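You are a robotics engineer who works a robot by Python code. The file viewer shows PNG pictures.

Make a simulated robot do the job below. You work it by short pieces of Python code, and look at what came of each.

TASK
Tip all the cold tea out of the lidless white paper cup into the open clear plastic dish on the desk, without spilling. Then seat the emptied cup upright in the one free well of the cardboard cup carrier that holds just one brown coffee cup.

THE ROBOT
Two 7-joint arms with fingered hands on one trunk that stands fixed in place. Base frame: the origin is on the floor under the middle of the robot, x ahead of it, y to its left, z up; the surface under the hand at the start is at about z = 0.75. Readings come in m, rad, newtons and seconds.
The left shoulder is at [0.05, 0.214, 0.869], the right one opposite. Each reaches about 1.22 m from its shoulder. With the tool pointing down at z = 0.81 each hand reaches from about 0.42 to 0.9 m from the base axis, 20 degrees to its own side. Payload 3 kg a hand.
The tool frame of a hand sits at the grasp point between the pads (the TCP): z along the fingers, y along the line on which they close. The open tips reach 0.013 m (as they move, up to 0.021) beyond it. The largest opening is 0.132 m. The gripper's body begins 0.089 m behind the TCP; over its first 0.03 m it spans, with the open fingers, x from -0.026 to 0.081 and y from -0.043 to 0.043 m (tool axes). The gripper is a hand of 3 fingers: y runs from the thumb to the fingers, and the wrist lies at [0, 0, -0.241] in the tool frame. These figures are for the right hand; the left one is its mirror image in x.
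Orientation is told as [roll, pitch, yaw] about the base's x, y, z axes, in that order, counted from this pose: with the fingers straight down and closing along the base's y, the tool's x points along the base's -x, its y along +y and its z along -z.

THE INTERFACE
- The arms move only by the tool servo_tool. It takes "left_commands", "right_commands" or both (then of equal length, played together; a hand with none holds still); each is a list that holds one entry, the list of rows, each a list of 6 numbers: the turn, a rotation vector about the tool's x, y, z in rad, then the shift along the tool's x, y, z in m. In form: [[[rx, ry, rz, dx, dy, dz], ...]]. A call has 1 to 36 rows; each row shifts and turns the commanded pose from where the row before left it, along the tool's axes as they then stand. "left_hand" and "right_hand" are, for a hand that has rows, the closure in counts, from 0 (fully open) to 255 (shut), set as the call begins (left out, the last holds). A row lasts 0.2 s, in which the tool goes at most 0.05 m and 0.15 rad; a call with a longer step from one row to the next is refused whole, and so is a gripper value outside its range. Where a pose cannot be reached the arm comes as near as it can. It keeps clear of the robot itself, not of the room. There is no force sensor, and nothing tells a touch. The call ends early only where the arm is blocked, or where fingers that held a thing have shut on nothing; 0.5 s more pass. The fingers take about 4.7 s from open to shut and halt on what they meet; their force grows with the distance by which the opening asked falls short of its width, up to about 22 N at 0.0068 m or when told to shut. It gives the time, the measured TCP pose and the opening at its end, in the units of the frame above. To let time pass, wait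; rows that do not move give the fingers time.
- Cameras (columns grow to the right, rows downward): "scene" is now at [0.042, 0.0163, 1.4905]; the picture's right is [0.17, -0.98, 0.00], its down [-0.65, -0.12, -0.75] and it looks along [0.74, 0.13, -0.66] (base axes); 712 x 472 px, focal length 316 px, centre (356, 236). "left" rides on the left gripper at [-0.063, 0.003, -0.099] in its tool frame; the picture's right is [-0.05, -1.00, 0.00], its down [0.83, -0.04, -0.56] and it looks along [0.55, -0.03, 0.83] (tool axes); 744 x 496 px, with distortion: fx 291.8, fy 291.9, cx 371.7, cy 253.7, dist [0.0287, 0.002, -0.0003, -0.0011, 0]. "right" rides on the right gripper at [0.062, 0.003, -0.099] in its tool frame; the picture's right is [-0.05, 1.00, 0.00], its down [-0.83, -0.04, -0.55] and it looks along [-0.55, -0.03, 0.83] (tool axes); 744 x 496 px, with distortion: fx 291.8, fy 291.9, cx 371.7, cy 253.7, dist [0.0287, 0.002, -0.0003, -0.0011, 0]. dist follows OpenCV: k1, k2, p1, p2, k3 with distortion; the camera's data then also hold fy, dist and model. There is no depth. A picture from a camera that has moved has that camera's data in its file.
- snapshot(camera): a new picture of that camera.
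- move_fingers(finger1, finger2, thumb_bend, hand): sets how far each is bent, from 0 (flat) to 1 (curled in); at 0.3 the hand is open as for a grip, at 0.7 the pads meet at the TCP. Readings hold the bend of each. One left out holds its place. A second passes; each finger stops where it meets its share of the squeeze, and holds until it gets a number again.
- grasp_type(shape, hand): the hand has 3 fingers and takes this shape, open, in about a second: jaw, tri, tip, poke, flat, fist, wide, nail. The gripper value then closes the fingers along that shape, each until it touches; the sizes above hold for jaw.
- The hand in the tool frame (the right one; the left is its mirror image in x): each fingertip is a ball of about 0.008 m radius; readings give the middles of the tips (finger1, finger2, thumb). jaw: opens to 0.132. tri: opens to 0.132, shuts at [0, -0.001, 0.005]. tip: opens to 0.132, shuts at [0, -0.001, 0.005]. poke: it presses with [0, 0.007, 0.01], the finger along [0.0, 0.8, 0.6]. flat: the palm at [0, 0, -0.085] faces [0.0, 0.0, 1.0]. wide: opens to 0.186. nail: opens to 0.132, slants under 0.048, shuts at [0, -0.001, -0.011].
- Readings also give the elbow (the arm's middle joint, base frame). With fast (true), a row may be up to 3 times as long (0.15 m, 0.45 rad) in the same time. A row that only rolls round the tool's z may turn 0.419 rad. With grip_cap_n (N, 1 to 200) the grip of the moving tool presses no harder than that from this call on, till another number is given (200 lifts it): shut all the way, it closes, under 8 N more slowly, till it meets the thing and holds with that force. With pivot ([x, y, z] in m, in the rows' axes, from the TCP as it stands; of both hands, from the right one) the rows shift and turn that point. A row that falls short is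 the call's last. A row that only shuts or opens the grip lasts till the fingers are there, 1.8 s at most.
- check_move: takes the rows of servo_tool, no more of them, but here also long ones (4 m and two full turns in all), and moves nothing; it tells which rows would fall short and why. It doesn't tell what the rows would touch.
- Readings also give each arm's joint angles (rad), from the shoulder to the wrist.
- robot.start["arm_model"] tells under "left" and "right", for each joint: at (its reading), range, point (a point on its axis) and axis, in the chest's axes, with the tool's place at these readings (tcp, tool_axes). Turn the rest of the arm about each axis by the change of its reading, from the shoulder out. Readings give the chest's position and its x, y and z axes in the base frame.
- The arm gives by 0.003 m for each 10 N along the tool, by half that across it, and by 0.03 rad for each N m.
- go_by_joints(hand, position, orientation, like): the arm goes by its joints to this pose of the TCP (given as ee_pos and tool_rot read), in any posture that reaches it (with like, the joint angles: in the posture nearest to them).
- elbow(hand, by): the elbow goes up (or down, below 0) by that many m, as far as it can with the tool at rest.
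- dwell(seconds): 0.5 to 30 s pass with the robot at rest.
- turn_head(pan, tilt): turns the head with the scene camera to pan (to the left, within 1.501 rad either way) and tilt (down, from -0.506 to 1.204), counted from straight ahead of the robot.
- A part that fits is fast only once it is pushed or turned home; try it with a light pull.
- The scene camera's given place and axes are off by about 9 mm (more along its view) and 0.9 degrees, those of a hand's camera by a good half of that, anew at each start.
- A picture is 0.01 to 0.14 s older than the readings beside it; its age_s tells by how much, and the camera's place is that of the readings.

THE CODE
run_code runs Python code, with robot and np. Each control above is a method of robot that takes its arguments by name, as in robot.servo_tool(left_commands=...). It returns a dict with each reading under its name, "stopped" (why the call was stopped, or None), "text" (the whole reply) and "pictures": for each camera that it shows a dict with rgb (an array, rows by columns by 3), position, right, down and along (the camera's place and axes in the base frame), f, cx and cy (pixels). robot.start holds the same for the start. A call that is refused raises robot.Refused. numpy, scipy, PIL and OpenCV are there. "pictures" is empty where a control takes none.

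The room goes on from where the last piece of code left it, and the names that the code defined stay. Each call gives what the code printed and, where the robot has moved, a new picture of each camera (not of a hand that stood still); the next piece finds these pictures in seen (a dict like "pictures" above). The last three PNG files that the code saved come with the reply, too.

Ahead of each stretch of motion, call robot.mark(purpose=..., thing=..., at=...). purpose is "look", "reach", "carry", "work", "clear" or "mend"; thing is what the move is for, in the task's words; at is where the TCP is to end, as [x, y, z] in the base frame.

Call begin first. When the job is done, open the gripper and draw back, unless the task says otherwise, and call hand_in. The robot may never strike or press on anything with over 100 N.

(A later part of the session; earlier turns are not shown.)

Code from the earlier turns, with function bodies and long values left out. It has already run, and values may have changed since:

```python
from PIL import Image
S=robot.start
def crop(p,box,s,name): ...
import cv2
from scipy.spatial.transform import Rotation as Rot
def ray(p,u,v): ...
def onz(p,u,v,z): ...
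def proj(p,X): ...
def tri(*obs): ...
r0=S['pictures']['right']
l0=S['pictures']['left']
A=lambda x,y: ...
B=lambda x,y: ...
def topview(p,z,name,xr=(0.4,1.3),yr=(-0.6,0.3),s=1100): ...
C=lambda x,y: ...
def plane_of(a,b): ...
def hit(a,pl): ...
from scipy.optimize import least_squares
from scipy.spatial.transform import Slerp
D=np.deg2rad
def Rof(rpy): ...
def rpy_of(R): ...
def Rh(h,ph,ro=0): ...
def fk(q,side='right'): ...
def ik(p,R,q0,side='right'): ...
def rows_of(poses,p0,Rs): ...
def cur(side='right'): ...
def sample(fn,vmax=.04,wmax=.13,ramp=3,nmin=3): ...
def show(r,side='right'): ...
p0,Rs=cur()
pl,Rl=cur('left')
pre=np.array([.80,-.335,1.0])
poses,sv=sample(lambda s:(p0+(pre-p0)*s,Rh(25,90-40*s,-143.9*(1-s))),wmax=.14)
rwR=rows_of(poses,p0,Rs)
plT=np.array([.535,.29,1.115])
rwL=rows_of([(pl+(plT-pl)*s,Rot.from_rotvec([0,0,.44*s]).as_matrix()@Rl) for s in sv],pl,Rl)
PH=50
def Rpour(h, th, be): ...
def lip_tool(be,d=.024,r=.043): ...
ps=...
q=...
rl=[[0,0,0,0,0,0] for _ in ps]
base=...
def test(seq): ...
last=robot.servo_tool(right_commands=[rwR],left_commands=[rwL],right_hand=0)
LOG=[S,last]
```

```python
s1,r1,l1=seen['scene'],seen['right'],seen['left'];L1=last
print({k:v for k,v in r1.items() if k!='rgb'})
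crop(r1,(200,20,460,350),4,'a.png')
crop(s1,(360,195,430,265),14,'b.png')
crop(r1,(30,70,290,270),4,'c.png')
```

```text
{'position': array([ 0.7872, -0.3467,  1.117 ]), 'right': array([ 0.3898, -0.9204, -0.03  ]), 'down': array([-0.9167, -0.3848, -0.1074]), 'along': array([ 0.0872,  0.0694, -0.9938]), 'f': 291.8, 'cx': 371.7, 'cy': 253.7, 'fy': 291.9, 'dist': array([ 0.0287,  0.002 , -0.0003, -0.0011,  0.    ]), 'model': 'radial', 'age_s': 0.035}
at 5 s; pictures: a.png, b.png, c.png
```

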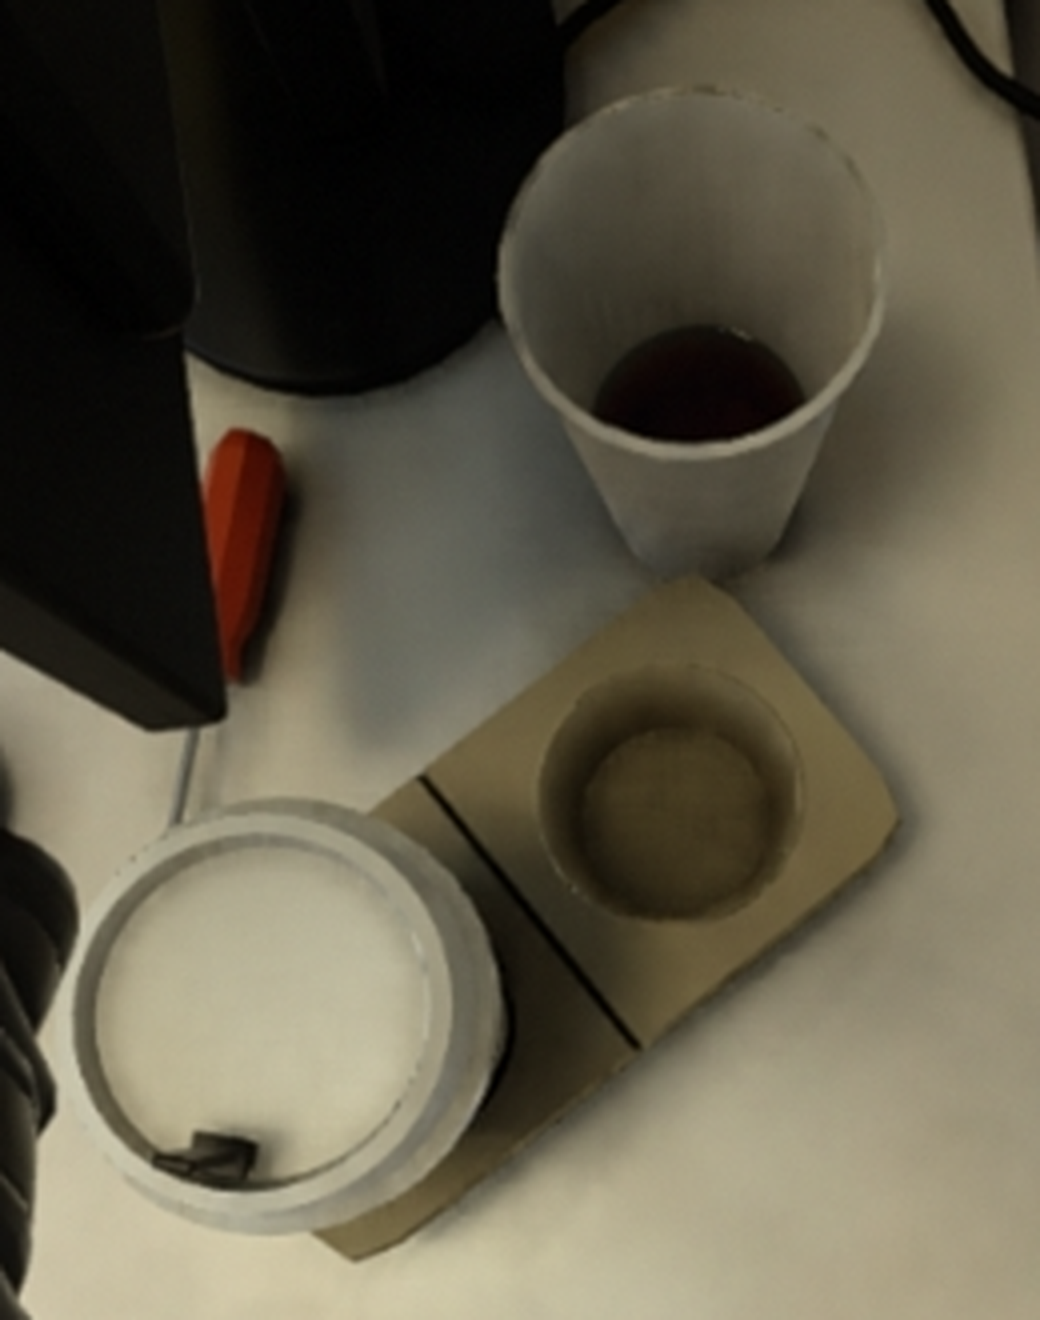

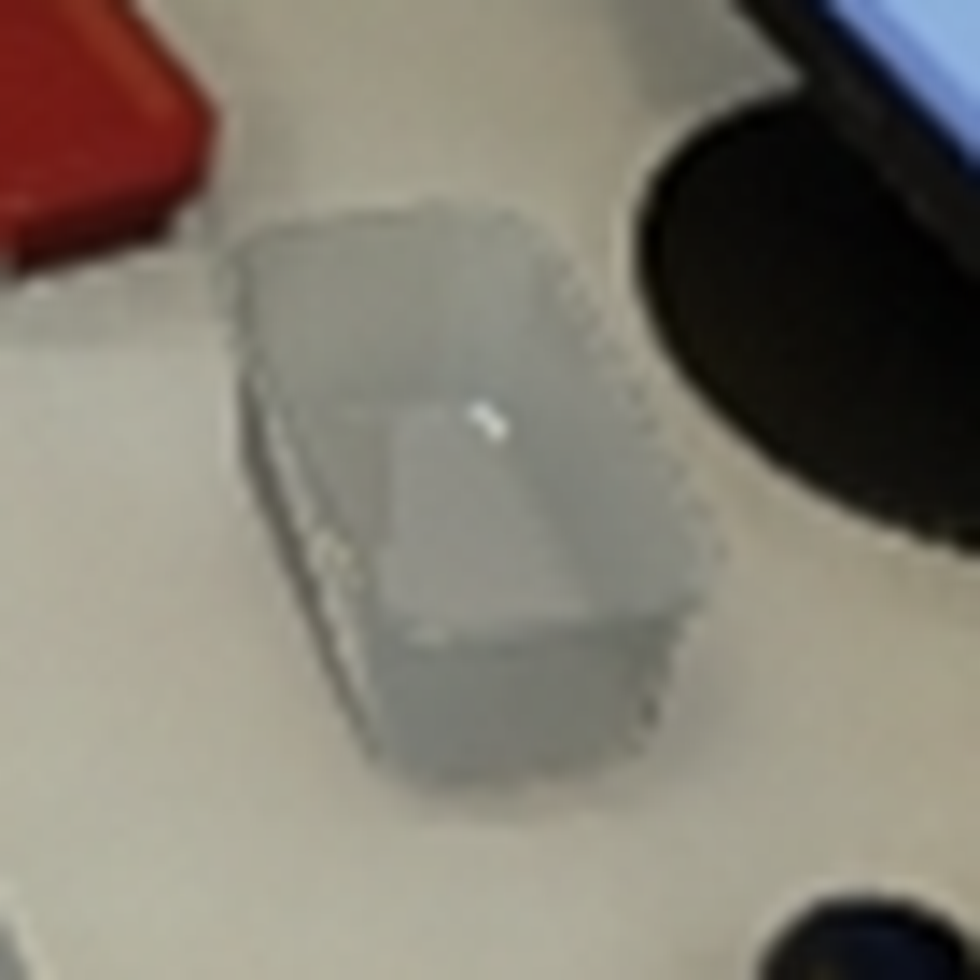

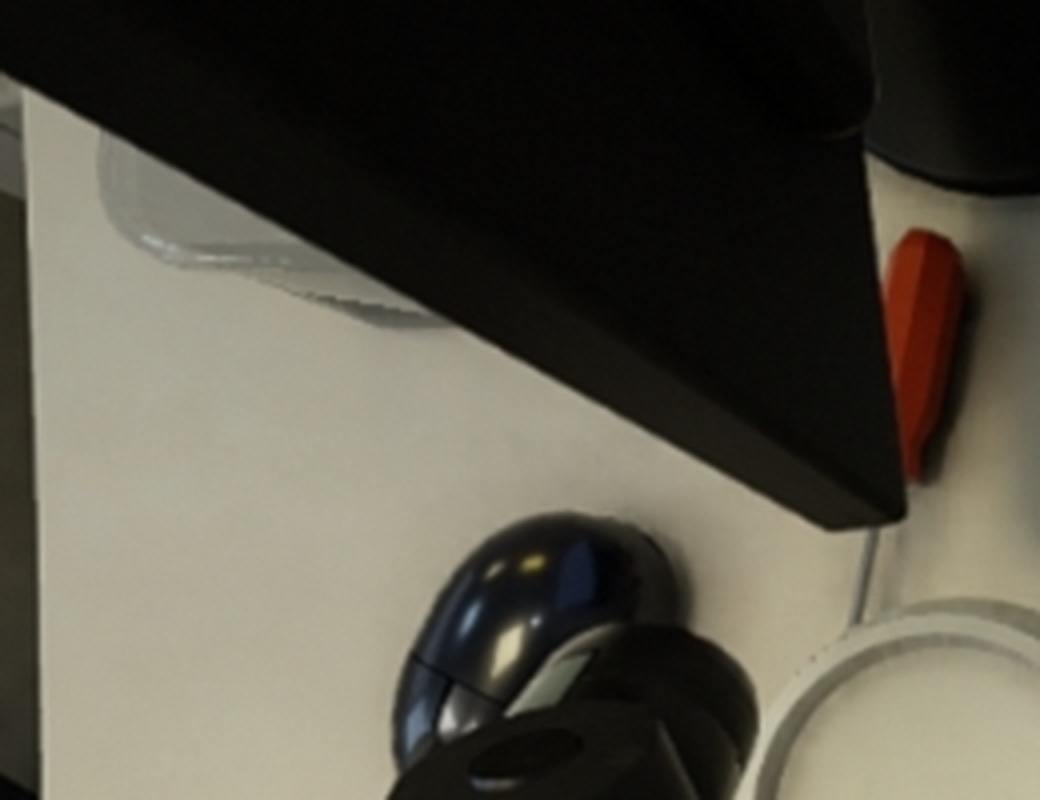

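```python
def adj(p,e):
    q=dict(p);M=np.array([p['right'],p['down'],p['along']]).T
    q['position']=np.array(p['position'])+M@e[:3];M2=M@Rot.from_rotvec(e[3:]).as_matrix()
    q['right'],q['down'],q['along']=M2.T;return q
CAM={'s':(s1,0),'r0':(r0,1),'r1':(r1,1),'l0':(l0,2),'l1':(l1,2)}
def mk(c,x0,y0,s): return lambda *pts:[(c,x0+x/s-.5,y0+y/s-.5) for x,y in pts]
a0=mk('r0',390,190,6);a1=mk('r1',200,20,4);as_=mk('s',450,190,10);aA=mk('s',320,140,4)
PT={'c3':a0((62,607))+a1((902,820))+as_((638,600)),'c2':a0((282,78))+a1((355,1260))+as_((410,965)),'c4':a0((325,670))+a1((697,573)),'c1':a0((592,158))+as_((112,808)),
'crease':a0((150,376))+a1((637,1047)),'mf':a0((690,428))+a1((150,730))+as_((90,555)),'mb':a0((631,466))+a1((226,718))+as_((140,542)),
'stip':aA((527,517))+a0((650,178)),'sneck':aA((503,455))+a0((708,355)),'lap':[('s',469.5,316.5),('r0',470,125),('l0',586,11),('l1',684,165)],
'sticker':aA((632,762))+[('r0',457.5,94),('l0',597.5,53),('l1',673,199)]}
CI={'rim':a1((498,275),(520,190),(600,112),(710,85),(820,128),(875,205),(885,285),(850,380),(770,440),(690,459),(600,440),(530,370))+a0((290,915),(320,858),(380,820),(450,807),(530,825),(580,885),(555,945),(490,982),(410,995),(330,975))+as_((275,165),(340,148),(420,163),(490,210),(512,262),(470,305),(390,315),(300,290)),
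'well':a1((538,795),(570,705),(670,661),(765,700),(803,795),(765,885),(675,922),(580,892))+a0((128,545),(150,485),(220,447),(150,595),(230,622),(310,605)),
'wellb':a1((583,815),(610,752),(675,728),(740,755),(765,815),(735,880),(675,902),(610,878))+a0((148,505),(175,535),(220,545),(270,532)),
'lid':a1((75,1005),(130,865),(270,812),(400,868),(453,1005),(395,1150),(260,1207),(130,1150))+a0((292,455),(340,360),(470,312),(580,350),(618,430),(560,530),(430,578),(330,540))}
CI0={'rim':[.927,-.255,.867,.043],'well':[.83,-.3,.785,.035],'wellb':[.83,-.3,.755,.028],'lid':[.75,-.24,.875,.04]}
def bundle(PT,CI,CI0,KN=[]):
    names=list(PT);cn=list(CI)
    x0=np.r_[np.zeros(18),np.concatenate([tri(*[(CAM[c][0],u,v) for c,u,v in PT[n]])[0] for n in names]),np.concatenate([CI0[n] for n in cn])]
    sig=np.r_[[.005,.005,.007],[.009]*3,[.003]*3,[.005]*3,[.003]*3,[.005]*3]
    def cams(x): return {k:adj(p,x[6*i:6*i+6]) for k,(p,i) in CAM.items()}
    def f(x):
        cs=cams(x);r=[x[:18]/sig]
        for i,n in enumerate(names):
            for c,u,v in PT[n]: r.append((proj(cs[c],x[18+3*i:21+3*i])[0]-[u,v])/.8)
        for X,(c,u,v),sg in KN: r.append((proj(cs[c],X)[0]-[u,v])/sg)
        o=18+3*len(names)
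        for i,n in enumerate(cn):
            cx,cy,cz,rr=x[o+4*i:o+4*i+4]
            for c,u,v in CI[n]:
                P=onz(cs[c],u,v,cz);r.append([(np.hypot(P[0]-cx,P[1]-cy)-rr)/np.linalg.norm(P-cs[c]['position'])*300/.8])
        return np.concatenate(r)
    r=least_squares(f,x0,loss='soft_l1',x_scale=.01);x=r.x
    sd=np.sqrt(np.diag(np.linalg.inv(r.jac.T@r.jac)))
    print('rms',np.sqrt(np.mean(r.fun**2)).round(2));print(x[:18].reshape(3,6).round(4))
    out={}
    for i,n in enumerate(names): out[n]=x[18+3*i:21+3*i];print(n,out[n].round(4))
    o=18+3*len(names)
    for i,n in enumerate(cn): out[n]=x[o+4*i:o+4*i+4];print(n,out[n].round(4),sd[o+4*i:o+4*i+4].round(4))
    return x[:18].reshape(3,6),cams(x),out
E,CS,G=bundle(PT,CI,CI0)
crop(s1,(490,140,630,240),8,'a.png')
im=np.clip((r1['rgb']/255.)**.5*255,0,255).astype(np.uint8);im=cv2.resize(im,None,fx=2,fy=2,interpolation=cv2.INTER_CUBIC)
p,R=cur()
for t in last['right_fingertips']:
    X=p+R@t
    for cam,col in((r1,(255,0,0)),(CS['r1'],(0,255,0))):
        uv=proj(cam,X)[0];cv2.circle(im,(int(uv[0]*2+1),int(uv[1]*2+1)),3,col,-1)
        d=X-cam['position'];d/=np.linalg.norm(d);e1=np.cross(d,[1,0,0]);e1/=np.linalg.norm(e1);e2=np.cross(d,e1)
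        cc=proj(cam,[X+.008*(np.cos(a)*e1+np.sin(a)*e2) for a in np.linspace(0,6.28,30)]);cv2.polylines(im,[(cc*2+1).astype(np.int32)],True,col,1)
    print((proj(CS['s'],X)[0]+.5-[490,140])*8)
Image.fromarray(im).save('b.png')
```

```text
rms 0.6
[[-0.     -0.0018 -0.0011  0.0052  0.0003 -0.0034]
 [-0.0054 -0.0017  0.0033 -0.0076 -0.0011  0.0024]
 [ 0.0007  0.001  -0.0013  0.0005 -0.0007  0.0055]]
c3 [ 0.8691 -0.3617  0.7791]
c2 [ 0.6941 -0.2666  0.7812]
c4 [ 0.912  -0.2797  0.7867]
c1 [ 0.7408 -0.1845  0.781 ]
crease [ 0.7791 -0.3172  0.7861]
mf [ 0.8062 -0.1739  0.8252]
mb [ 0.8166 -0.1898  0.824 ]
stip [ 0.7646 -0.1616  0.7591]
sneck [ 0.8329 -0.145   0.7596]
lap [ 0.5951 -0.1988  0.7545]
sticker [ 0.5489 -0.2168  0.7665]
rim [ 0.9509 -0.2641  0.8576  0.045 ] [0.0037 0.0015 0.005  0.0007]
well [ 0.8504 -0.2969  0.783   0.0385] [0.0023 0.0009 0.0051 0.0005]
wellb [ 0.8494 -0.2973  0.7547  0.0282] [0.0023 0.0009 0.0055 0.0005]
lid [ 0.7592 -0.2487  0.8736  0.0402] [0.0018 0.0013 0.0044 0.0005]
[541.36919899 467.52487084]
[560.09611399 535.76602158]
[171.11333502 568.09161817]
at 5 s; pictures: a.png, b.png
```

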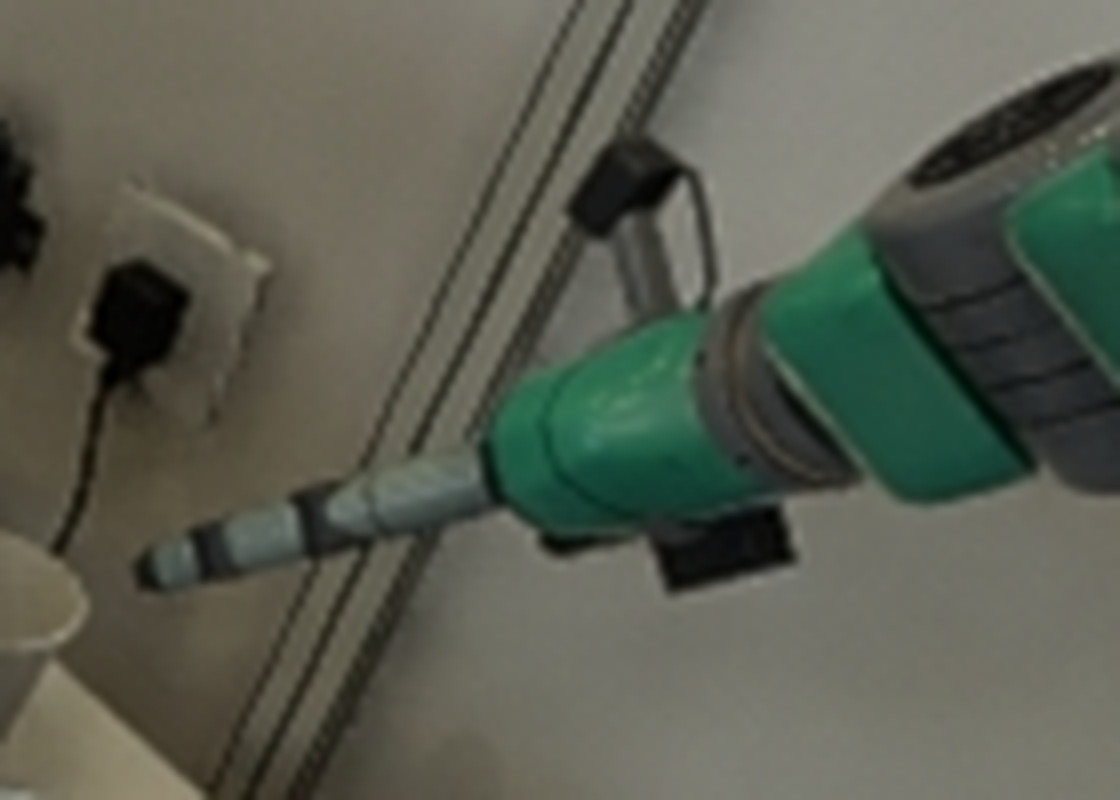

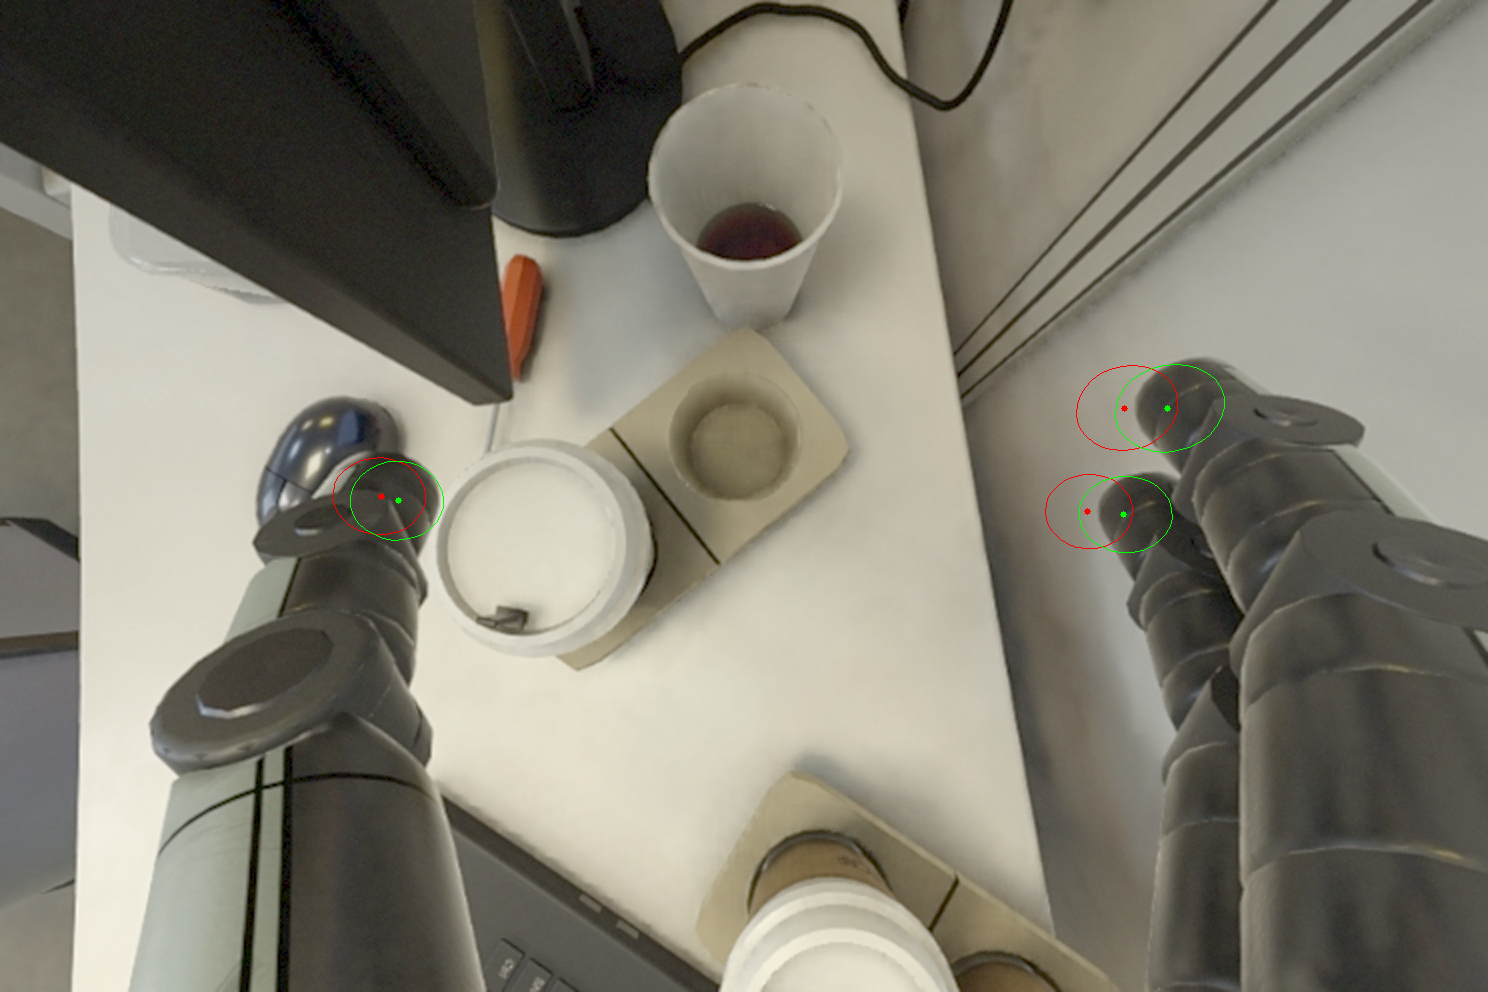

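```python
p,R=cur()
KN=[(p+R@t,('r1',u/2-.5,v/2-.5),2.) for t,(u,v) in zip(last['right_fingertips'],[(1190,402),(1143,511),(393,492)])]
KN.append((p+R@last['right_fingertips'][2],('s',490+165/8-.5,140+567/8-.5),.8))
E,CS,G=bundle(PT,CI,CI0,KN)
for n,(x,y) in dict(box1=(668,595),box2=(797,563),box3=(785,505),cam1=(570,205),cam2=(635,135),cam3=(690,170),palm=(560,535),gre=(900,500),gre2=(1030,470)).items():
    print(n,(R.T@(hit((CS['s'],490+x/8-.5,140+y/8-.5),(p,R[:,1]))-p)).round(3))
# tea level
for z in (.77,.775,.78,.785,.79):
    print(z,[round(float(np.linalg.norm(onz(CS['r1'],u,v,z)[:2]-G['rim'][:2])),4) for c,u,v in a1((593,410),(625,355),(700,325),(770,350),(805,400))])
print('base',[round(float(np.linalg.norm(onz(CS['r1'],u,v,.75)[:2]-G['rim'][:2])),4) for c,u,v in a1((635,558),(665,578),(735,580),(765,560))])
ad=mk('s',360,195,14)
for z in (.79,.80,.81):
    print(z,[onz(CS['s'],u,v,z)[:2].round(3).tolist() for c,u,v in ad((238,255),(380,207),(520,215),(620,370),(715,570),(560,630),(410,640),(300,440))])
    print('  ',[onz(CS['r1'],u,v,z)[:2].round(3).tolist() for c,u,v in mk('r1',30,70,4)((98,135),(100,195),(130,245),(190,267),(330,272))])
print([onz(CS['s'],u,v,.75)[:2].round(3).tolist() for c,u,v in ad((375,760),(440,790),(620,765),(245,440))],[onz(CS['r1'],u,v,.75)[:2].round(3).tolist() for c,u,v in mk('r1',30,70,4)((380,327),(450,328))])
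```

```text
rms 0.62
[[ 0.0016 -0.0026 -0.0002  0.0039 -0.0002 -0.0021]
 [-0.007  -0.0004  0.0071 -0.005   0.0024 -0.0004]
 [ 0.0008  0.0004 -0.0014  0.0015 -0.001   0.0048]]
c3 [ 0.868  -0.361   0.7791]
c2 [ 0.6946 -0.2673  0.7802]
c4 [ 0.9102 -0.2796  0.7868]
c1 [ 0.7409 -0.1854  0.78  ]
crease [ 0.7789 -0.3171  0.7859]
mf [ 0.8053 -0.1753  0.8246]
mb [ 0.8156 -0.191   0.8236]
stip [ 0.7645 -0.1625  0.7583]
sneck [ 0.832  -0.1458  0.7592]
lap [ 0.5963 -0.1999  0.7525]
sticker [ 0.55   -0.218   0.7644]
rim [ 0.9477 -0.2643  0.858   0.0444] [0.0024 0.0011 0.0028 0.0005]
well [ 0.8494 -0.2968  0.783   0.0381] [0.0013 0.0007 0.003  0.0005]
wellb [ 0.8486 -0.2973  0.7546  0.0279] [0.0014 0.0007 0.0037 0.0005]
lid [ 0.7588 -0.2495  0.8732  0.0397] [0.0008 0.0008 0.0017 0.0004]
box1 [-0.047  0.    -0.1  ]
box2 [-0.049  0.    -0.142]
box3 [-0.032  0.    -0.144]
cam1 [ 0.07   0.    -0.106]
cam2 [ 0.081  0.    -0.133]
cam3 [ 0.065  0.    -0.146]
palm [-0.021 -0.    -0.07 ]
gre [-0.04   0.    -0.175]
gre2 [-0.042 -0.    -0.21 ]
0.77 [0.0374, 0.0424, 0.045, 0.0425, 0.0382]
0.775 [0.0355, 0.0396, 0.0417, 0.0397, 0.0363]
0.78 [0.0339, 0.0367, 0.0384, 0.0369, 0.0347]
0.785 [0.0323, 0.034, 0.0351, 0.0343, 0.0332]
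0.79 [0.0311, 0.0313, 0.0319, 0.0317, 0.0319]
base [0.0289, 0.0288, 0.0294, 0.0292]
0.79 [[0.971, 0.103], [0.999, 0.068], [1.002, 0.031], [0.94, 0.001], [0.867, -0.027], [0.838, 0.009], [0.828, 0.043], [0.898, 0.078]]
   [[0.831, 0.085], [0.815, 0.076], [0.805, 0.062], [0.806, 0.044], [0.82, 0.007]]
0.8 [[0.958, 0.101], [0.985, 0.067], [0.988, 0.031], [0.927, 0.001], [0.855, -0.026], [0.827, 0.009], [0.817, 0.043], [0.886, 0.077]]
   [[0.829, 0.072], [0.814, 0.063], [0.805, 0.049], [0.805, 0.032], [0.819, -0.003]]
0.81 [[0.944, 0.1], [0.971, 0.067], [0.974, 0.031], [0.915, 0.001], [0.843, -0.025], [0.816, 0.009], [0.806, 0.043], [0.874, 0.076]]
   [[0.828, 0.059], [0.813, 0.05], [0.804, 0.037], [0.805, 0.02], [0.818, -0.014]]
[[0.828, 0.049], [0.821, 0.033], [0.837, -0.01], [0.944, 0.096]] [[0.814, 0.028], [0.823, 0.008]]
at 5 s; pictures: none, as the robot has not moved
```

```python
def go(poses,hand=None,cap=None,check=True):
    global last
    p,R=cur();rw=rows_of(poses,p,R)
    if check:
        t=robot.check_move(right_commands=[rw])['text']
        assert t.startswith('every row'),t
    kw={}
    if hand is not None:kw['right_hand']=hand
    if cap is not None:kw['grip_cap_n']=cap
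    last=robot.servo_tool(right_commands=[rw],**kw);LOG.append(last);show(last)
    p,R=cur();print('err',(p-poses[-1][0]).round(4),np.rad2deg(Rot.from_matrix(R@poses[-1][1].T).as_rotvec()).round(2))
def line(pT,RT,**k):
    p,R=cur();sl=Slerp([0,1],Rot.from_matrix([R,RT]));pT=np.array(pT,float)
    return sample(lambda s:(p+(pT-p)*s,sl(min(1,s)).as_matrix()),**k)[0]
RG=Rh(25,50)
gp=np.r_[G['rim'][:2],G['rim'][2]-.023]-.005*RG[:,2]
robot.mark(purpose='reach',thing='lidless white paper cup',at=[float(v) for v in gp])
p,R=cur()
go(line(p+(gp-p)*.62,RG,vmax=.03),hand=20)
```

```text
t 6.8 stopped None
ee_pos [0.8877, -0.2922, 0.8993]
tool_rot [0.0, 0.697, -2.711]
finger_gap 0.121
bend [0.33, 0.33, 0.34]
fingertips [[0.0119, 0.0683, 0.0052], [-0.0125, 0.0674, 0.0039], [-0.0003, -0.0696, 0.0039]]
joint angles [0.044, 0.314, 0.166, 0.26, 0.464, 0.225, 0.476]
elbow [0.5038, -0.3337, 1.2364]
err [-0.0022  0.0006 -0.001 ] [-0.03  0.06 -0.33]
at 7 s; pictures: scene, right
```

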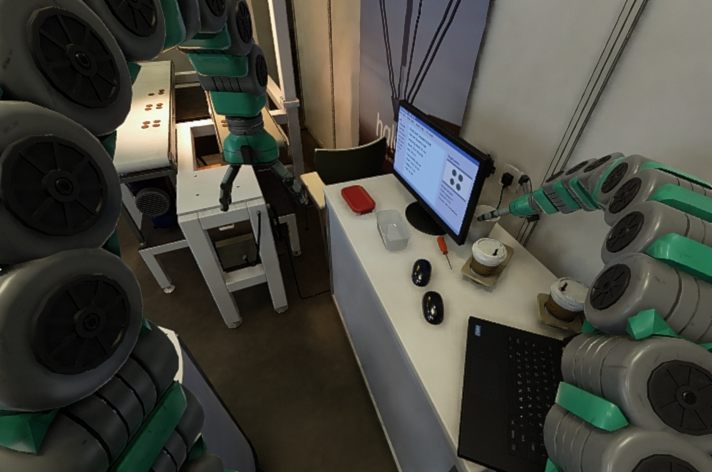

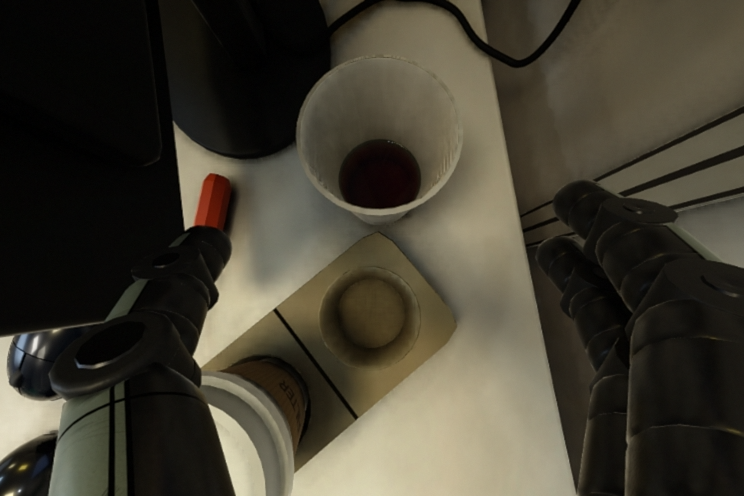

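```python
r2=seen['right'];L2=last
def circ(c,r,n=(0,0,1),k=48):
    n=np.array(n,float);e1=np.cross(n,[1,0.1,0.01]);e1/=np.linalg.norm(e1);e2=np.cross(n,e1)
    return np.array([np.array(c)+r*(np.cos(a)*e1+np.sin(a)*e2) for a in np.linspace(0,2*np.pi,k,endpoint=False)])
def over(cam,sets,box,s,name,gam=.7):
    im=Image.fromarray(np.clip((cam['rgb']/255.)**gam*255,0,255).astype(np.uint8)).crop(box);im=np.array(im.resize((int(im.width*s),int(im.height*s)),Image.LANCZOS))
    for P in sets:
        for uv in (proj(cam,P)+.5-box[:2])*s:
            if abs(uv).max()<1e4: cv2.circle(im,(int(uv[0]),int(uv[1])),2,(0,255,0),-1)
    Image.fromarray(im).save(name)
over(adj(r2,E[1]),[circ(G[n][:3],G[n][3],k=24) for n in('rim','well','wellb','lid')]+[np.array([G[n] for n in('c3','c4','crease')])],(240,40,490,440),3.5,'a.png')
```

```text
at 7 s; pictures: a.png
```

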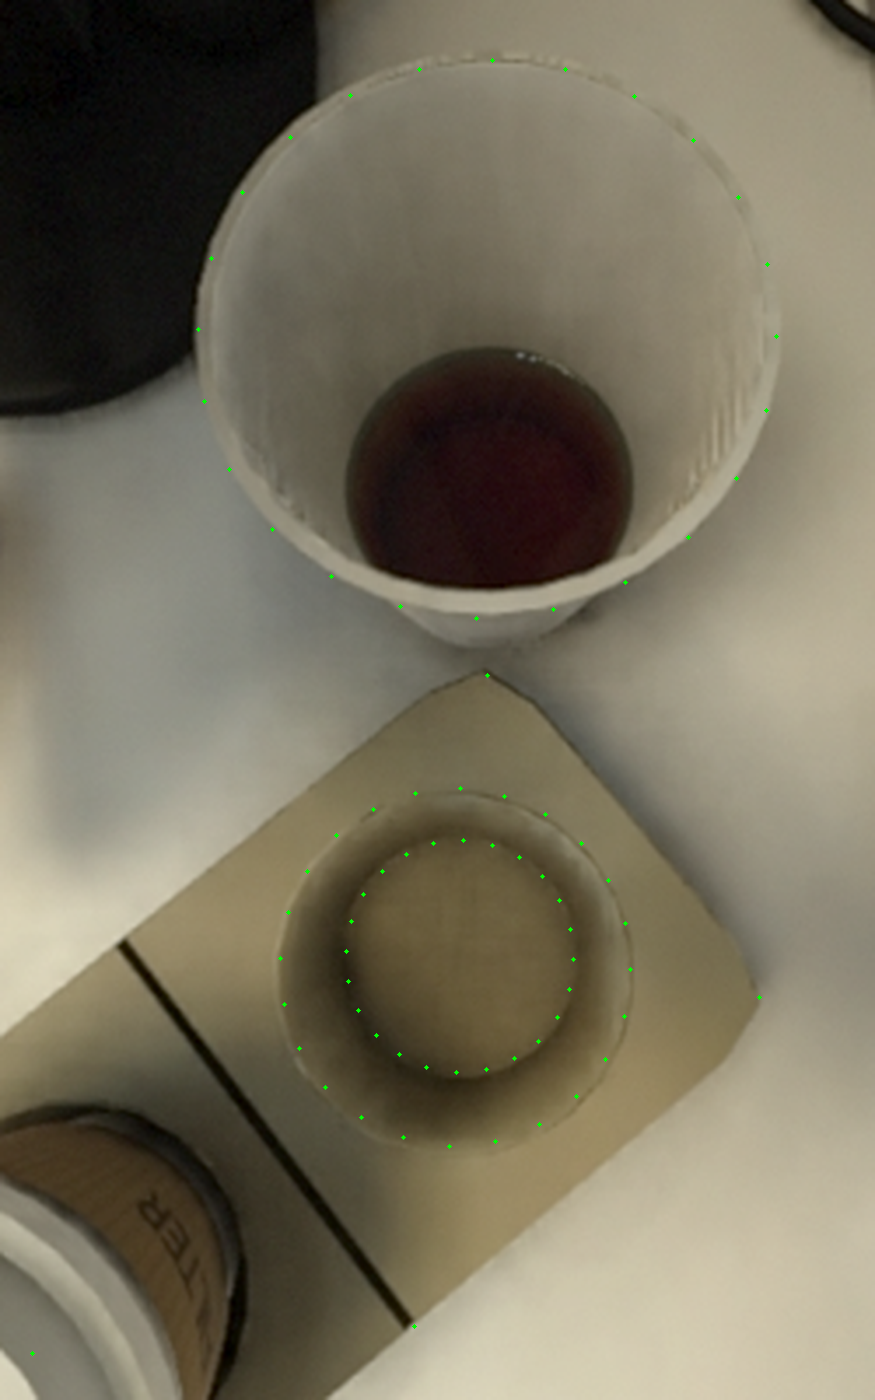

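```python
CAM['r2']=(r2,1);a2=mk('r2',240,40,3.5)
PT['c3']+=a2((759,997));PT['c4']+=a2((487,670));PT['crease']+=a2((410,1327));PT['crease2']=a2((122,942))+a1((421,776))
CI['rim']+=a2((195,330),(236,190),(345,88),(492,53),(637,90),(745,195),(782,336),(738,478),(622,578),(476,613),(334,572),(230,469))
CI['well']+=a2((276,958),(335,835),(460,790),(581,845),(634,970),(578,1100),(449,1151),(323,1090))
CI['tea']=a2((346,490),(385,392),(490,347),(590,388),(634,487),(615,555),(366,560))+a1((593,410),(625,355),(700,325),(770,350),(805,400));CI0['tea']=[.948,-.264,.79,.032]
E,CS,G=bundle(PT,CI,CI0,KN)
gp=np.r_[G['rim'][:2],G['rim'][2]-.023]-.0045*RG[:,2];print(gp)
assert np.linalg.norm(gp-[.945,-.2655,.839])<.005
robot.mark(purpose='reach',thing='lidless white paper cup',at=[float(v) for v in gp])
go(line(gp,RG,vmax=.02,ramp=2),hand=45)
```

```text
rms 0.63
[[ 0.0016 -0.0026 -0.0003  0.0036 -0.0004 -0.0024]
 [-0.0069  0.0002  0.0073 -0.0035  0.0023 -0.0008]
 [ 0.0008  0.0004 -0.0013  0.0015 -0.0011  0.0047]]
c3 [ 0.8678 -0.361   0.7789]
c2 [ 0.6945 -0.2674  0.78  ]
c4 [ 0.9113 -0.2791  0.7846]
c1 [ 0.7409 -0.1853  0.7797]
crease [ 0.7786 -0.3168  0.786 ]
mf [ 0.8051 -0.1753  0.8244]
mb [ 0.8154 -0.191   0.8234]
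stip [ 0.7644 -0.1624  0.7579]
sneck [ 0.8319 -0.1458  0.7588]
lap [ 0.5962 -0.1999  0.7523]
sticker [ 0.5499 -0.218   0.7642]
crease2 [ 0.8256 -0.2281  0.7826]
rim [ 0.9488 -0.2639  0.857   0.045 ] [0.0009 0.0006 0.0012 0.0003]
well [ 0.8487 -0.2969  0.7839  0.0382] [0.0005 0.0004 0.0013 0.0003]
wellb [ 0.8486 -0.2972  0.754   0.0279] [0.001  0.0006 0.0027 0.0005]
lid [ 0.7586 -0.2496  0.8732  0.0396] [0.0007 0.0007 0.0015 0.0004]
tea [ 0.9508 -0.2633  0.7834  0.0326] [0.0025 0.0012 0.0066 0.001 ]
[ 0.94612961 -0.26515891  0.83749074]
t 8.6 stopped None
ee_pos [0.9465, -0.2646, 0.8369]
tool_rot [-0.004, 0.693, -2.702]
finger_gap 0.1084
bend [0.37, 0.37, 0.37]
fingertips [[0.0117, 0.0616, 0.0061], [-0.012, 0.062, 0.006], [0.0004, -0.0641, 0.004]]
joint angles [-0.003, 0.398, 0.145, 0.178, 0.511, 0.25, 0.539]
elbow [0.5591, -0.3035, 1.1601]
err [ 0.0004  0.0006 -0.0006] [0.03 0.34 0.33]
at 9 s; pictures: scene, right
```

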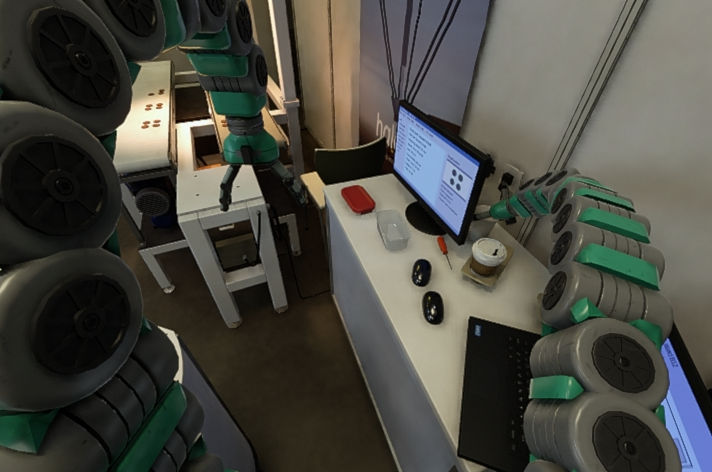

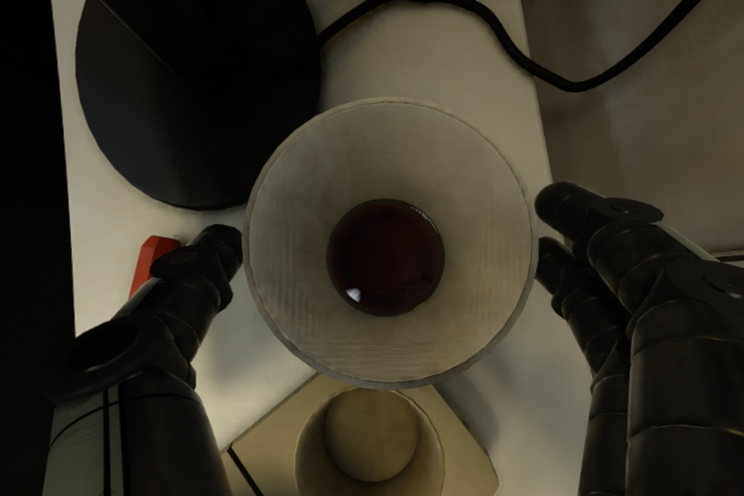

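```python
r3=seen['right'];L3=last
last=robot.servo_tool(right_commands=[[[0,0,0,0,0,0]]],right_hand=255,grip_cap_n=10);LOG.append(last);show(last)
```

```text
t 11.3 stopped None
ee_pos [0.9466, -0.265, 0.8371]
tool_rot [-0.002, 0.693, -2.702]
finger_gap 0.0665
bend [0.51, 0.51, 0.48]
fingertips [[0.0123, 0.0403, 0.0042], [-0.0122, 0.039, 0.0051], [0.0003, -0.045, 0.004]]
joint angles [-0.003, 0.398, 0.147, 0.178, 0.511, 0.25, 0.536]
elbow [0.5586, -0.3069, 1.1577]
at 11 s; pictures: scene, right
```

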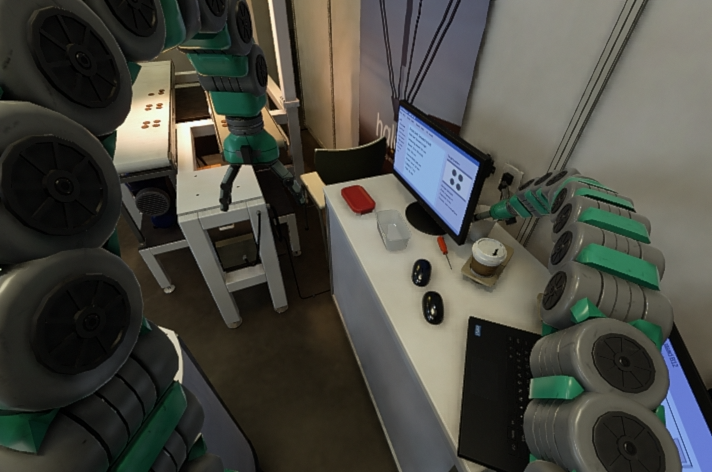

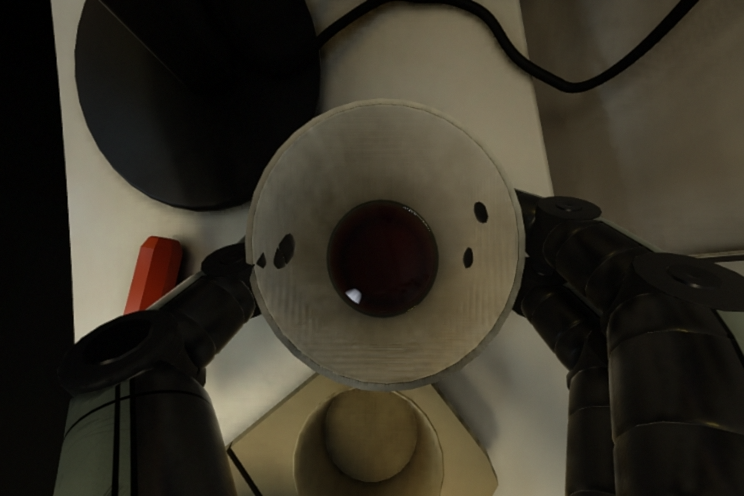

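```python
r4=seen['right']
last=robot.servo_tool(right_commands=[[[0,0,0,0,0,0]]],right_hand=255,grip_cap_n=5);LOG.append(last);show(last)
r5=robot.snapshot(camera='right')['pictures']['right']
for n,r in(('a',r3),('b',r4),('c',r5)):
    over(adj(r,E[1]),[circ(G['rim'][:3],G['rim'][3],k=24)],(180,70,620,420),2.2,n+'.png')
```

```text
t 12.0 stopped None
ee_pos [0.9466, -0.265, 0.8372]
tool_rot [-0.002, 0.695, -2.702]
finger_gap 0.0652
bend [0.51, 0.52, 0.49]
fingertips [[0.0125, 0.039, 0.0052], [-0.0124, 0.0375, 0.0047], [0.0002, -0.0441, 0.0044]]
joint angles [-0.003, 0.398, 0.147, 0.178, 0.513, 0.25, 0.536]
elbow [0.5586, -0.3069, 1.1577]
at 12 s; pictures: scene, a.png, b.png, c.png
```

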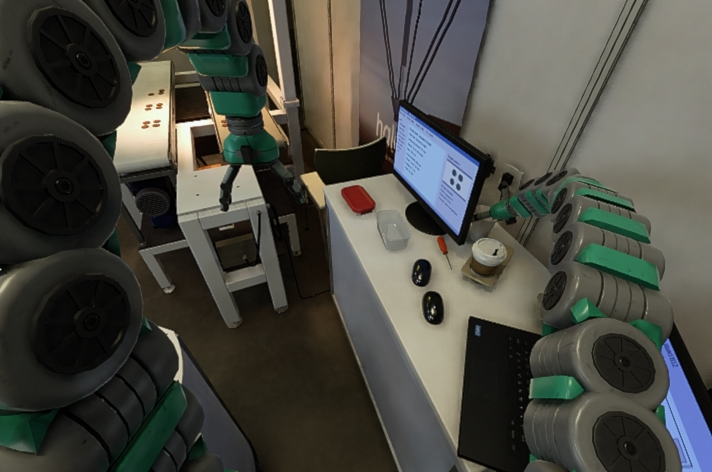

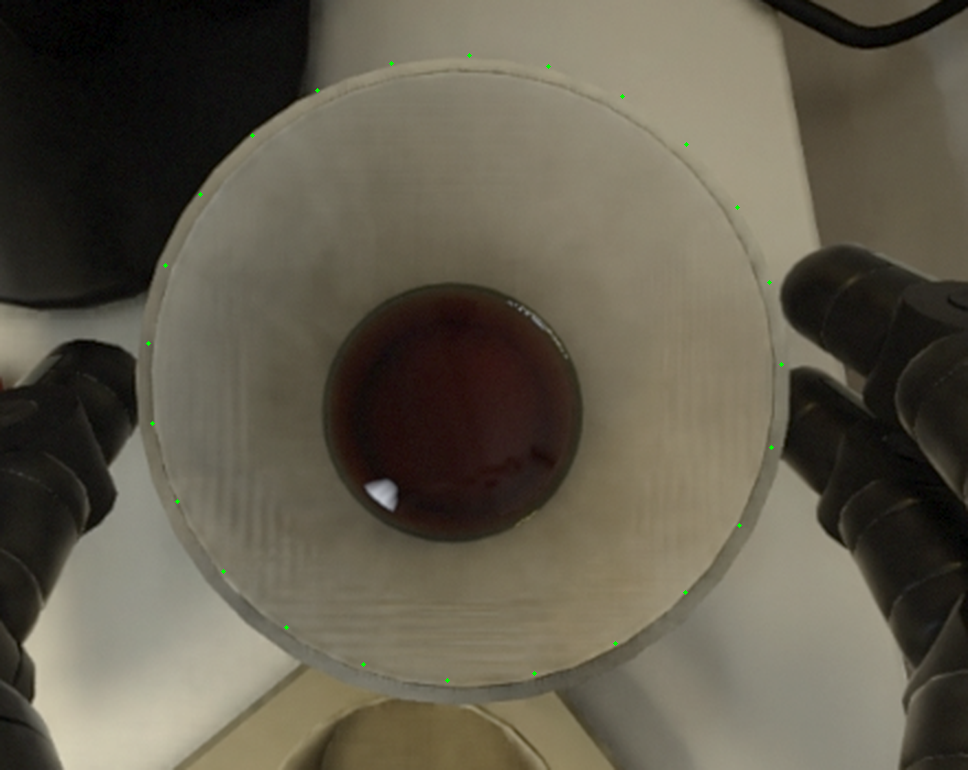

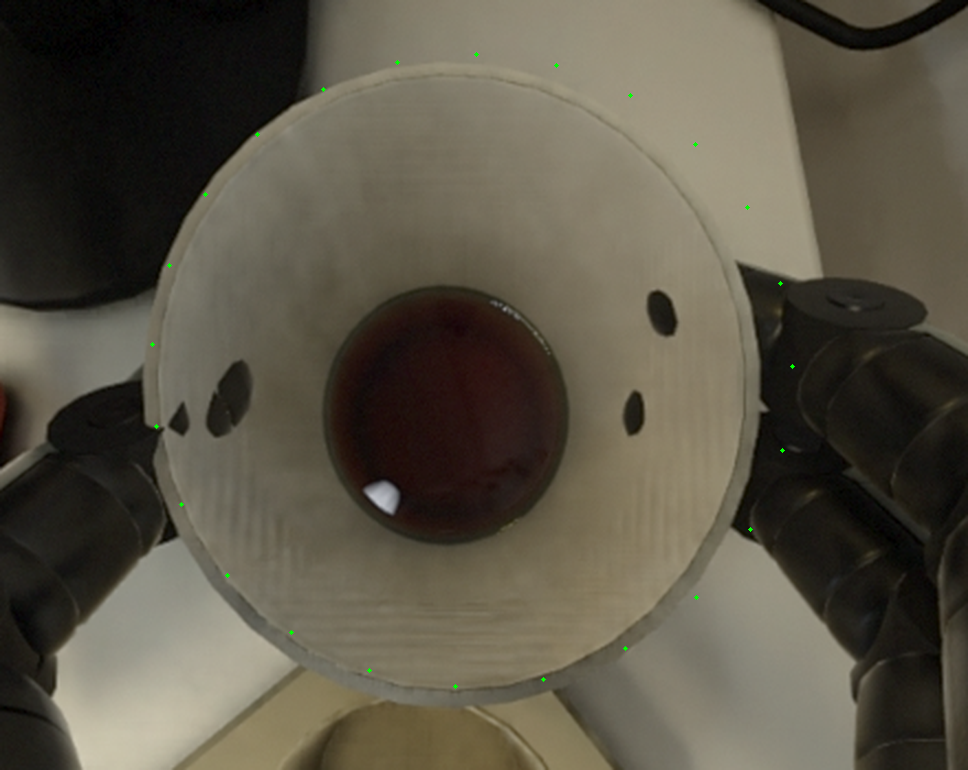

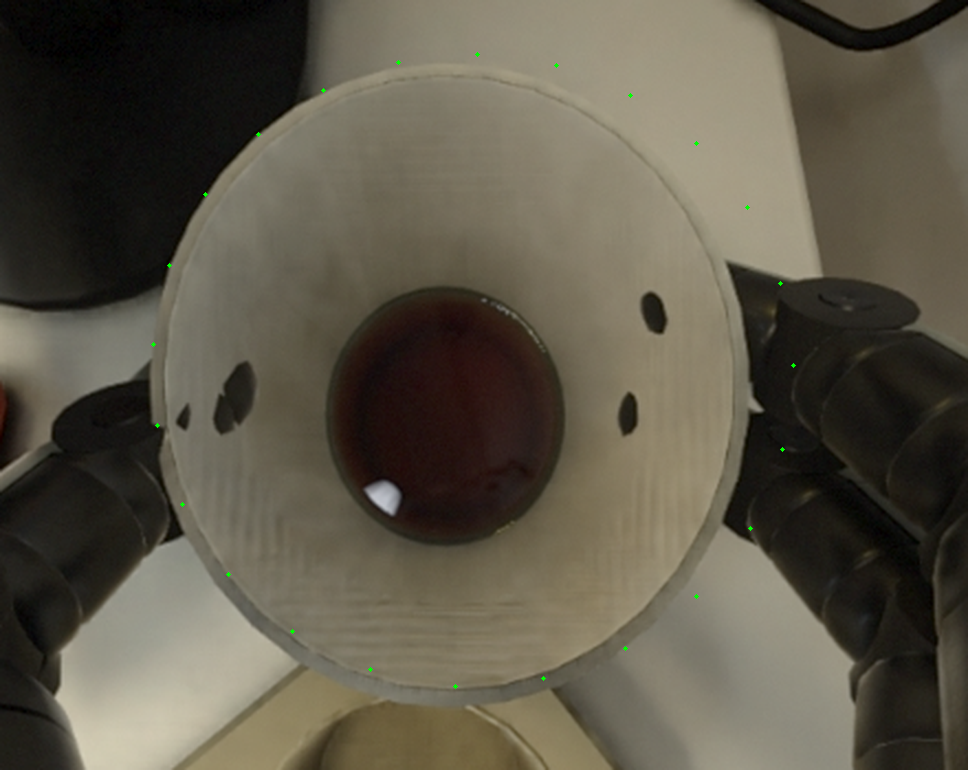

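```python
last=robot.servo_tool(right_commands=[[[0,0,0,0,0,0]]*2],right_hand=122,grip_cap_n=4);LOG.append(last);show(last)
sn=robot.snapshot(camera='right');r6=sn['pictures']['right'];print(sn['text'][:300])
over(adj(r6,E[1]),[circ(G['rim'][:3],G['rim'][3],k=24)],(180,70,620,420),2.2,'a.png')
```

```text
t 12.7 stopped None
ee_pos [0.9466, -0.265, 0.8374]
tool_rot [-0.002, 0.695, -2.702]
finger_gap 0.0689
bend [0.5, 0.51, 0.48]
fingertips [[0.0115, 0.0407, 0.0048], [-0.0118, 0.0405, 0.0046], [0.0003, -0.0456, 0.0045]]
joint angles [-0.003, 0.398, 0.147, 0.178, 0.511, 0.25, 0.536]
elbow [0.5569, -0.306, 1.1589]
taken
at 13 s; pictures: scene, right, a.png
```

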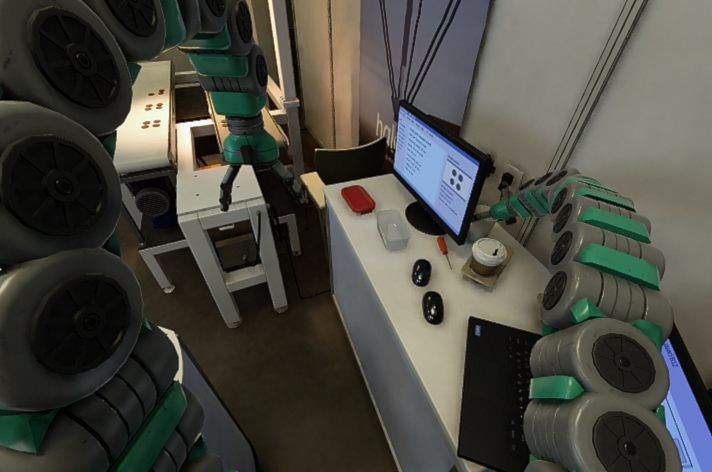

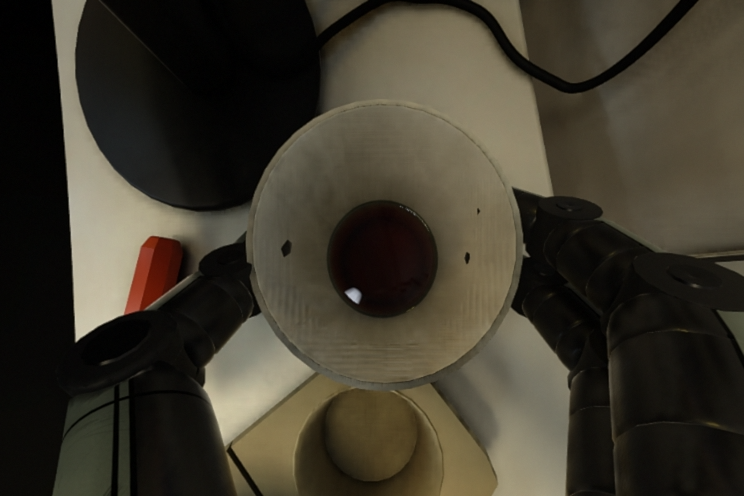

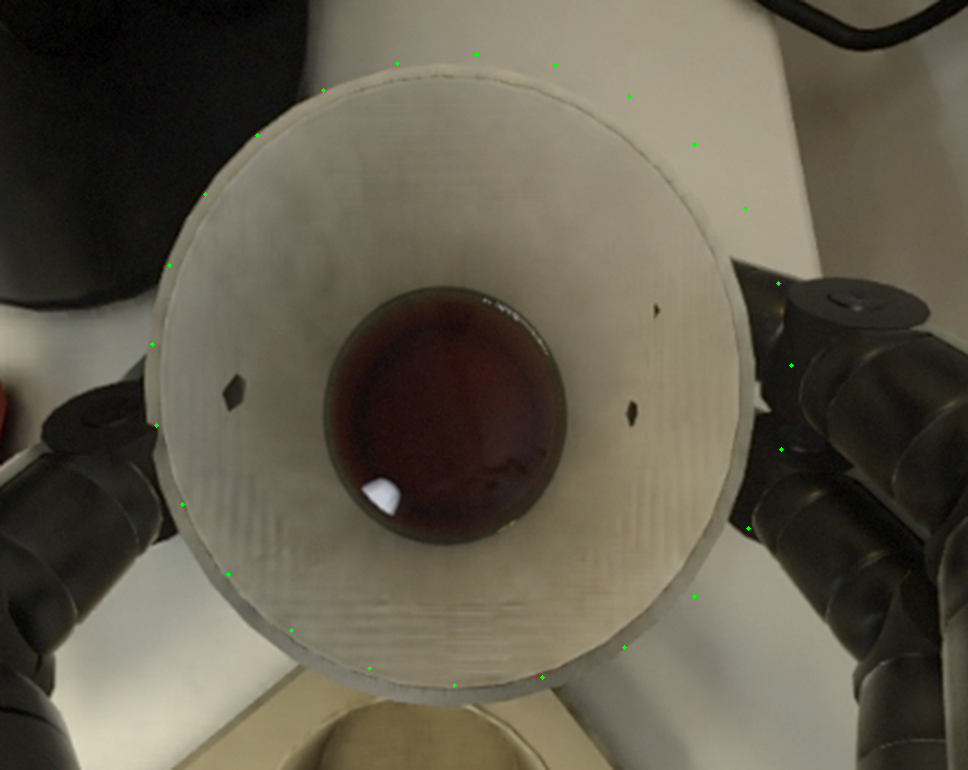

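```python
robot.mark(purpose='carry',thing='lidless white paper cup',at=[.84,.01,.97])
go(line([.938,-.269,.905],RG,vmax=.016,ramp=2),hand=128,cap=5)
r7=robot.snapshot(camera='right')['pictures']['right']
over(r7,[],(180,70,620,420),2.2,'a.png')
```

```text
t 14.4 stopped None
ee_pos [0.939, -0.2682, 0.9042]
tool_rot [0.004, 0.699, -2.707]
finger_gap 0.0671
bend [0.51, 0.51, 0.48]
fingertips [[0.0121, 0.0399, 0.0049], [-0.0115, 0.0389, 0.005], [0.0, -0.0449, 0.0039]]
joint angles [0.019, 0.361, 0.134, 0.185, 0.449, 0.267, 0.614]
elbow [0.5422, -0.3097, 1.2107]
err [ 0.001   0.0008 -0.0008] [-0.14 -0.12 -0.25]
at 14 s; pictures: scene, right, a.png
```

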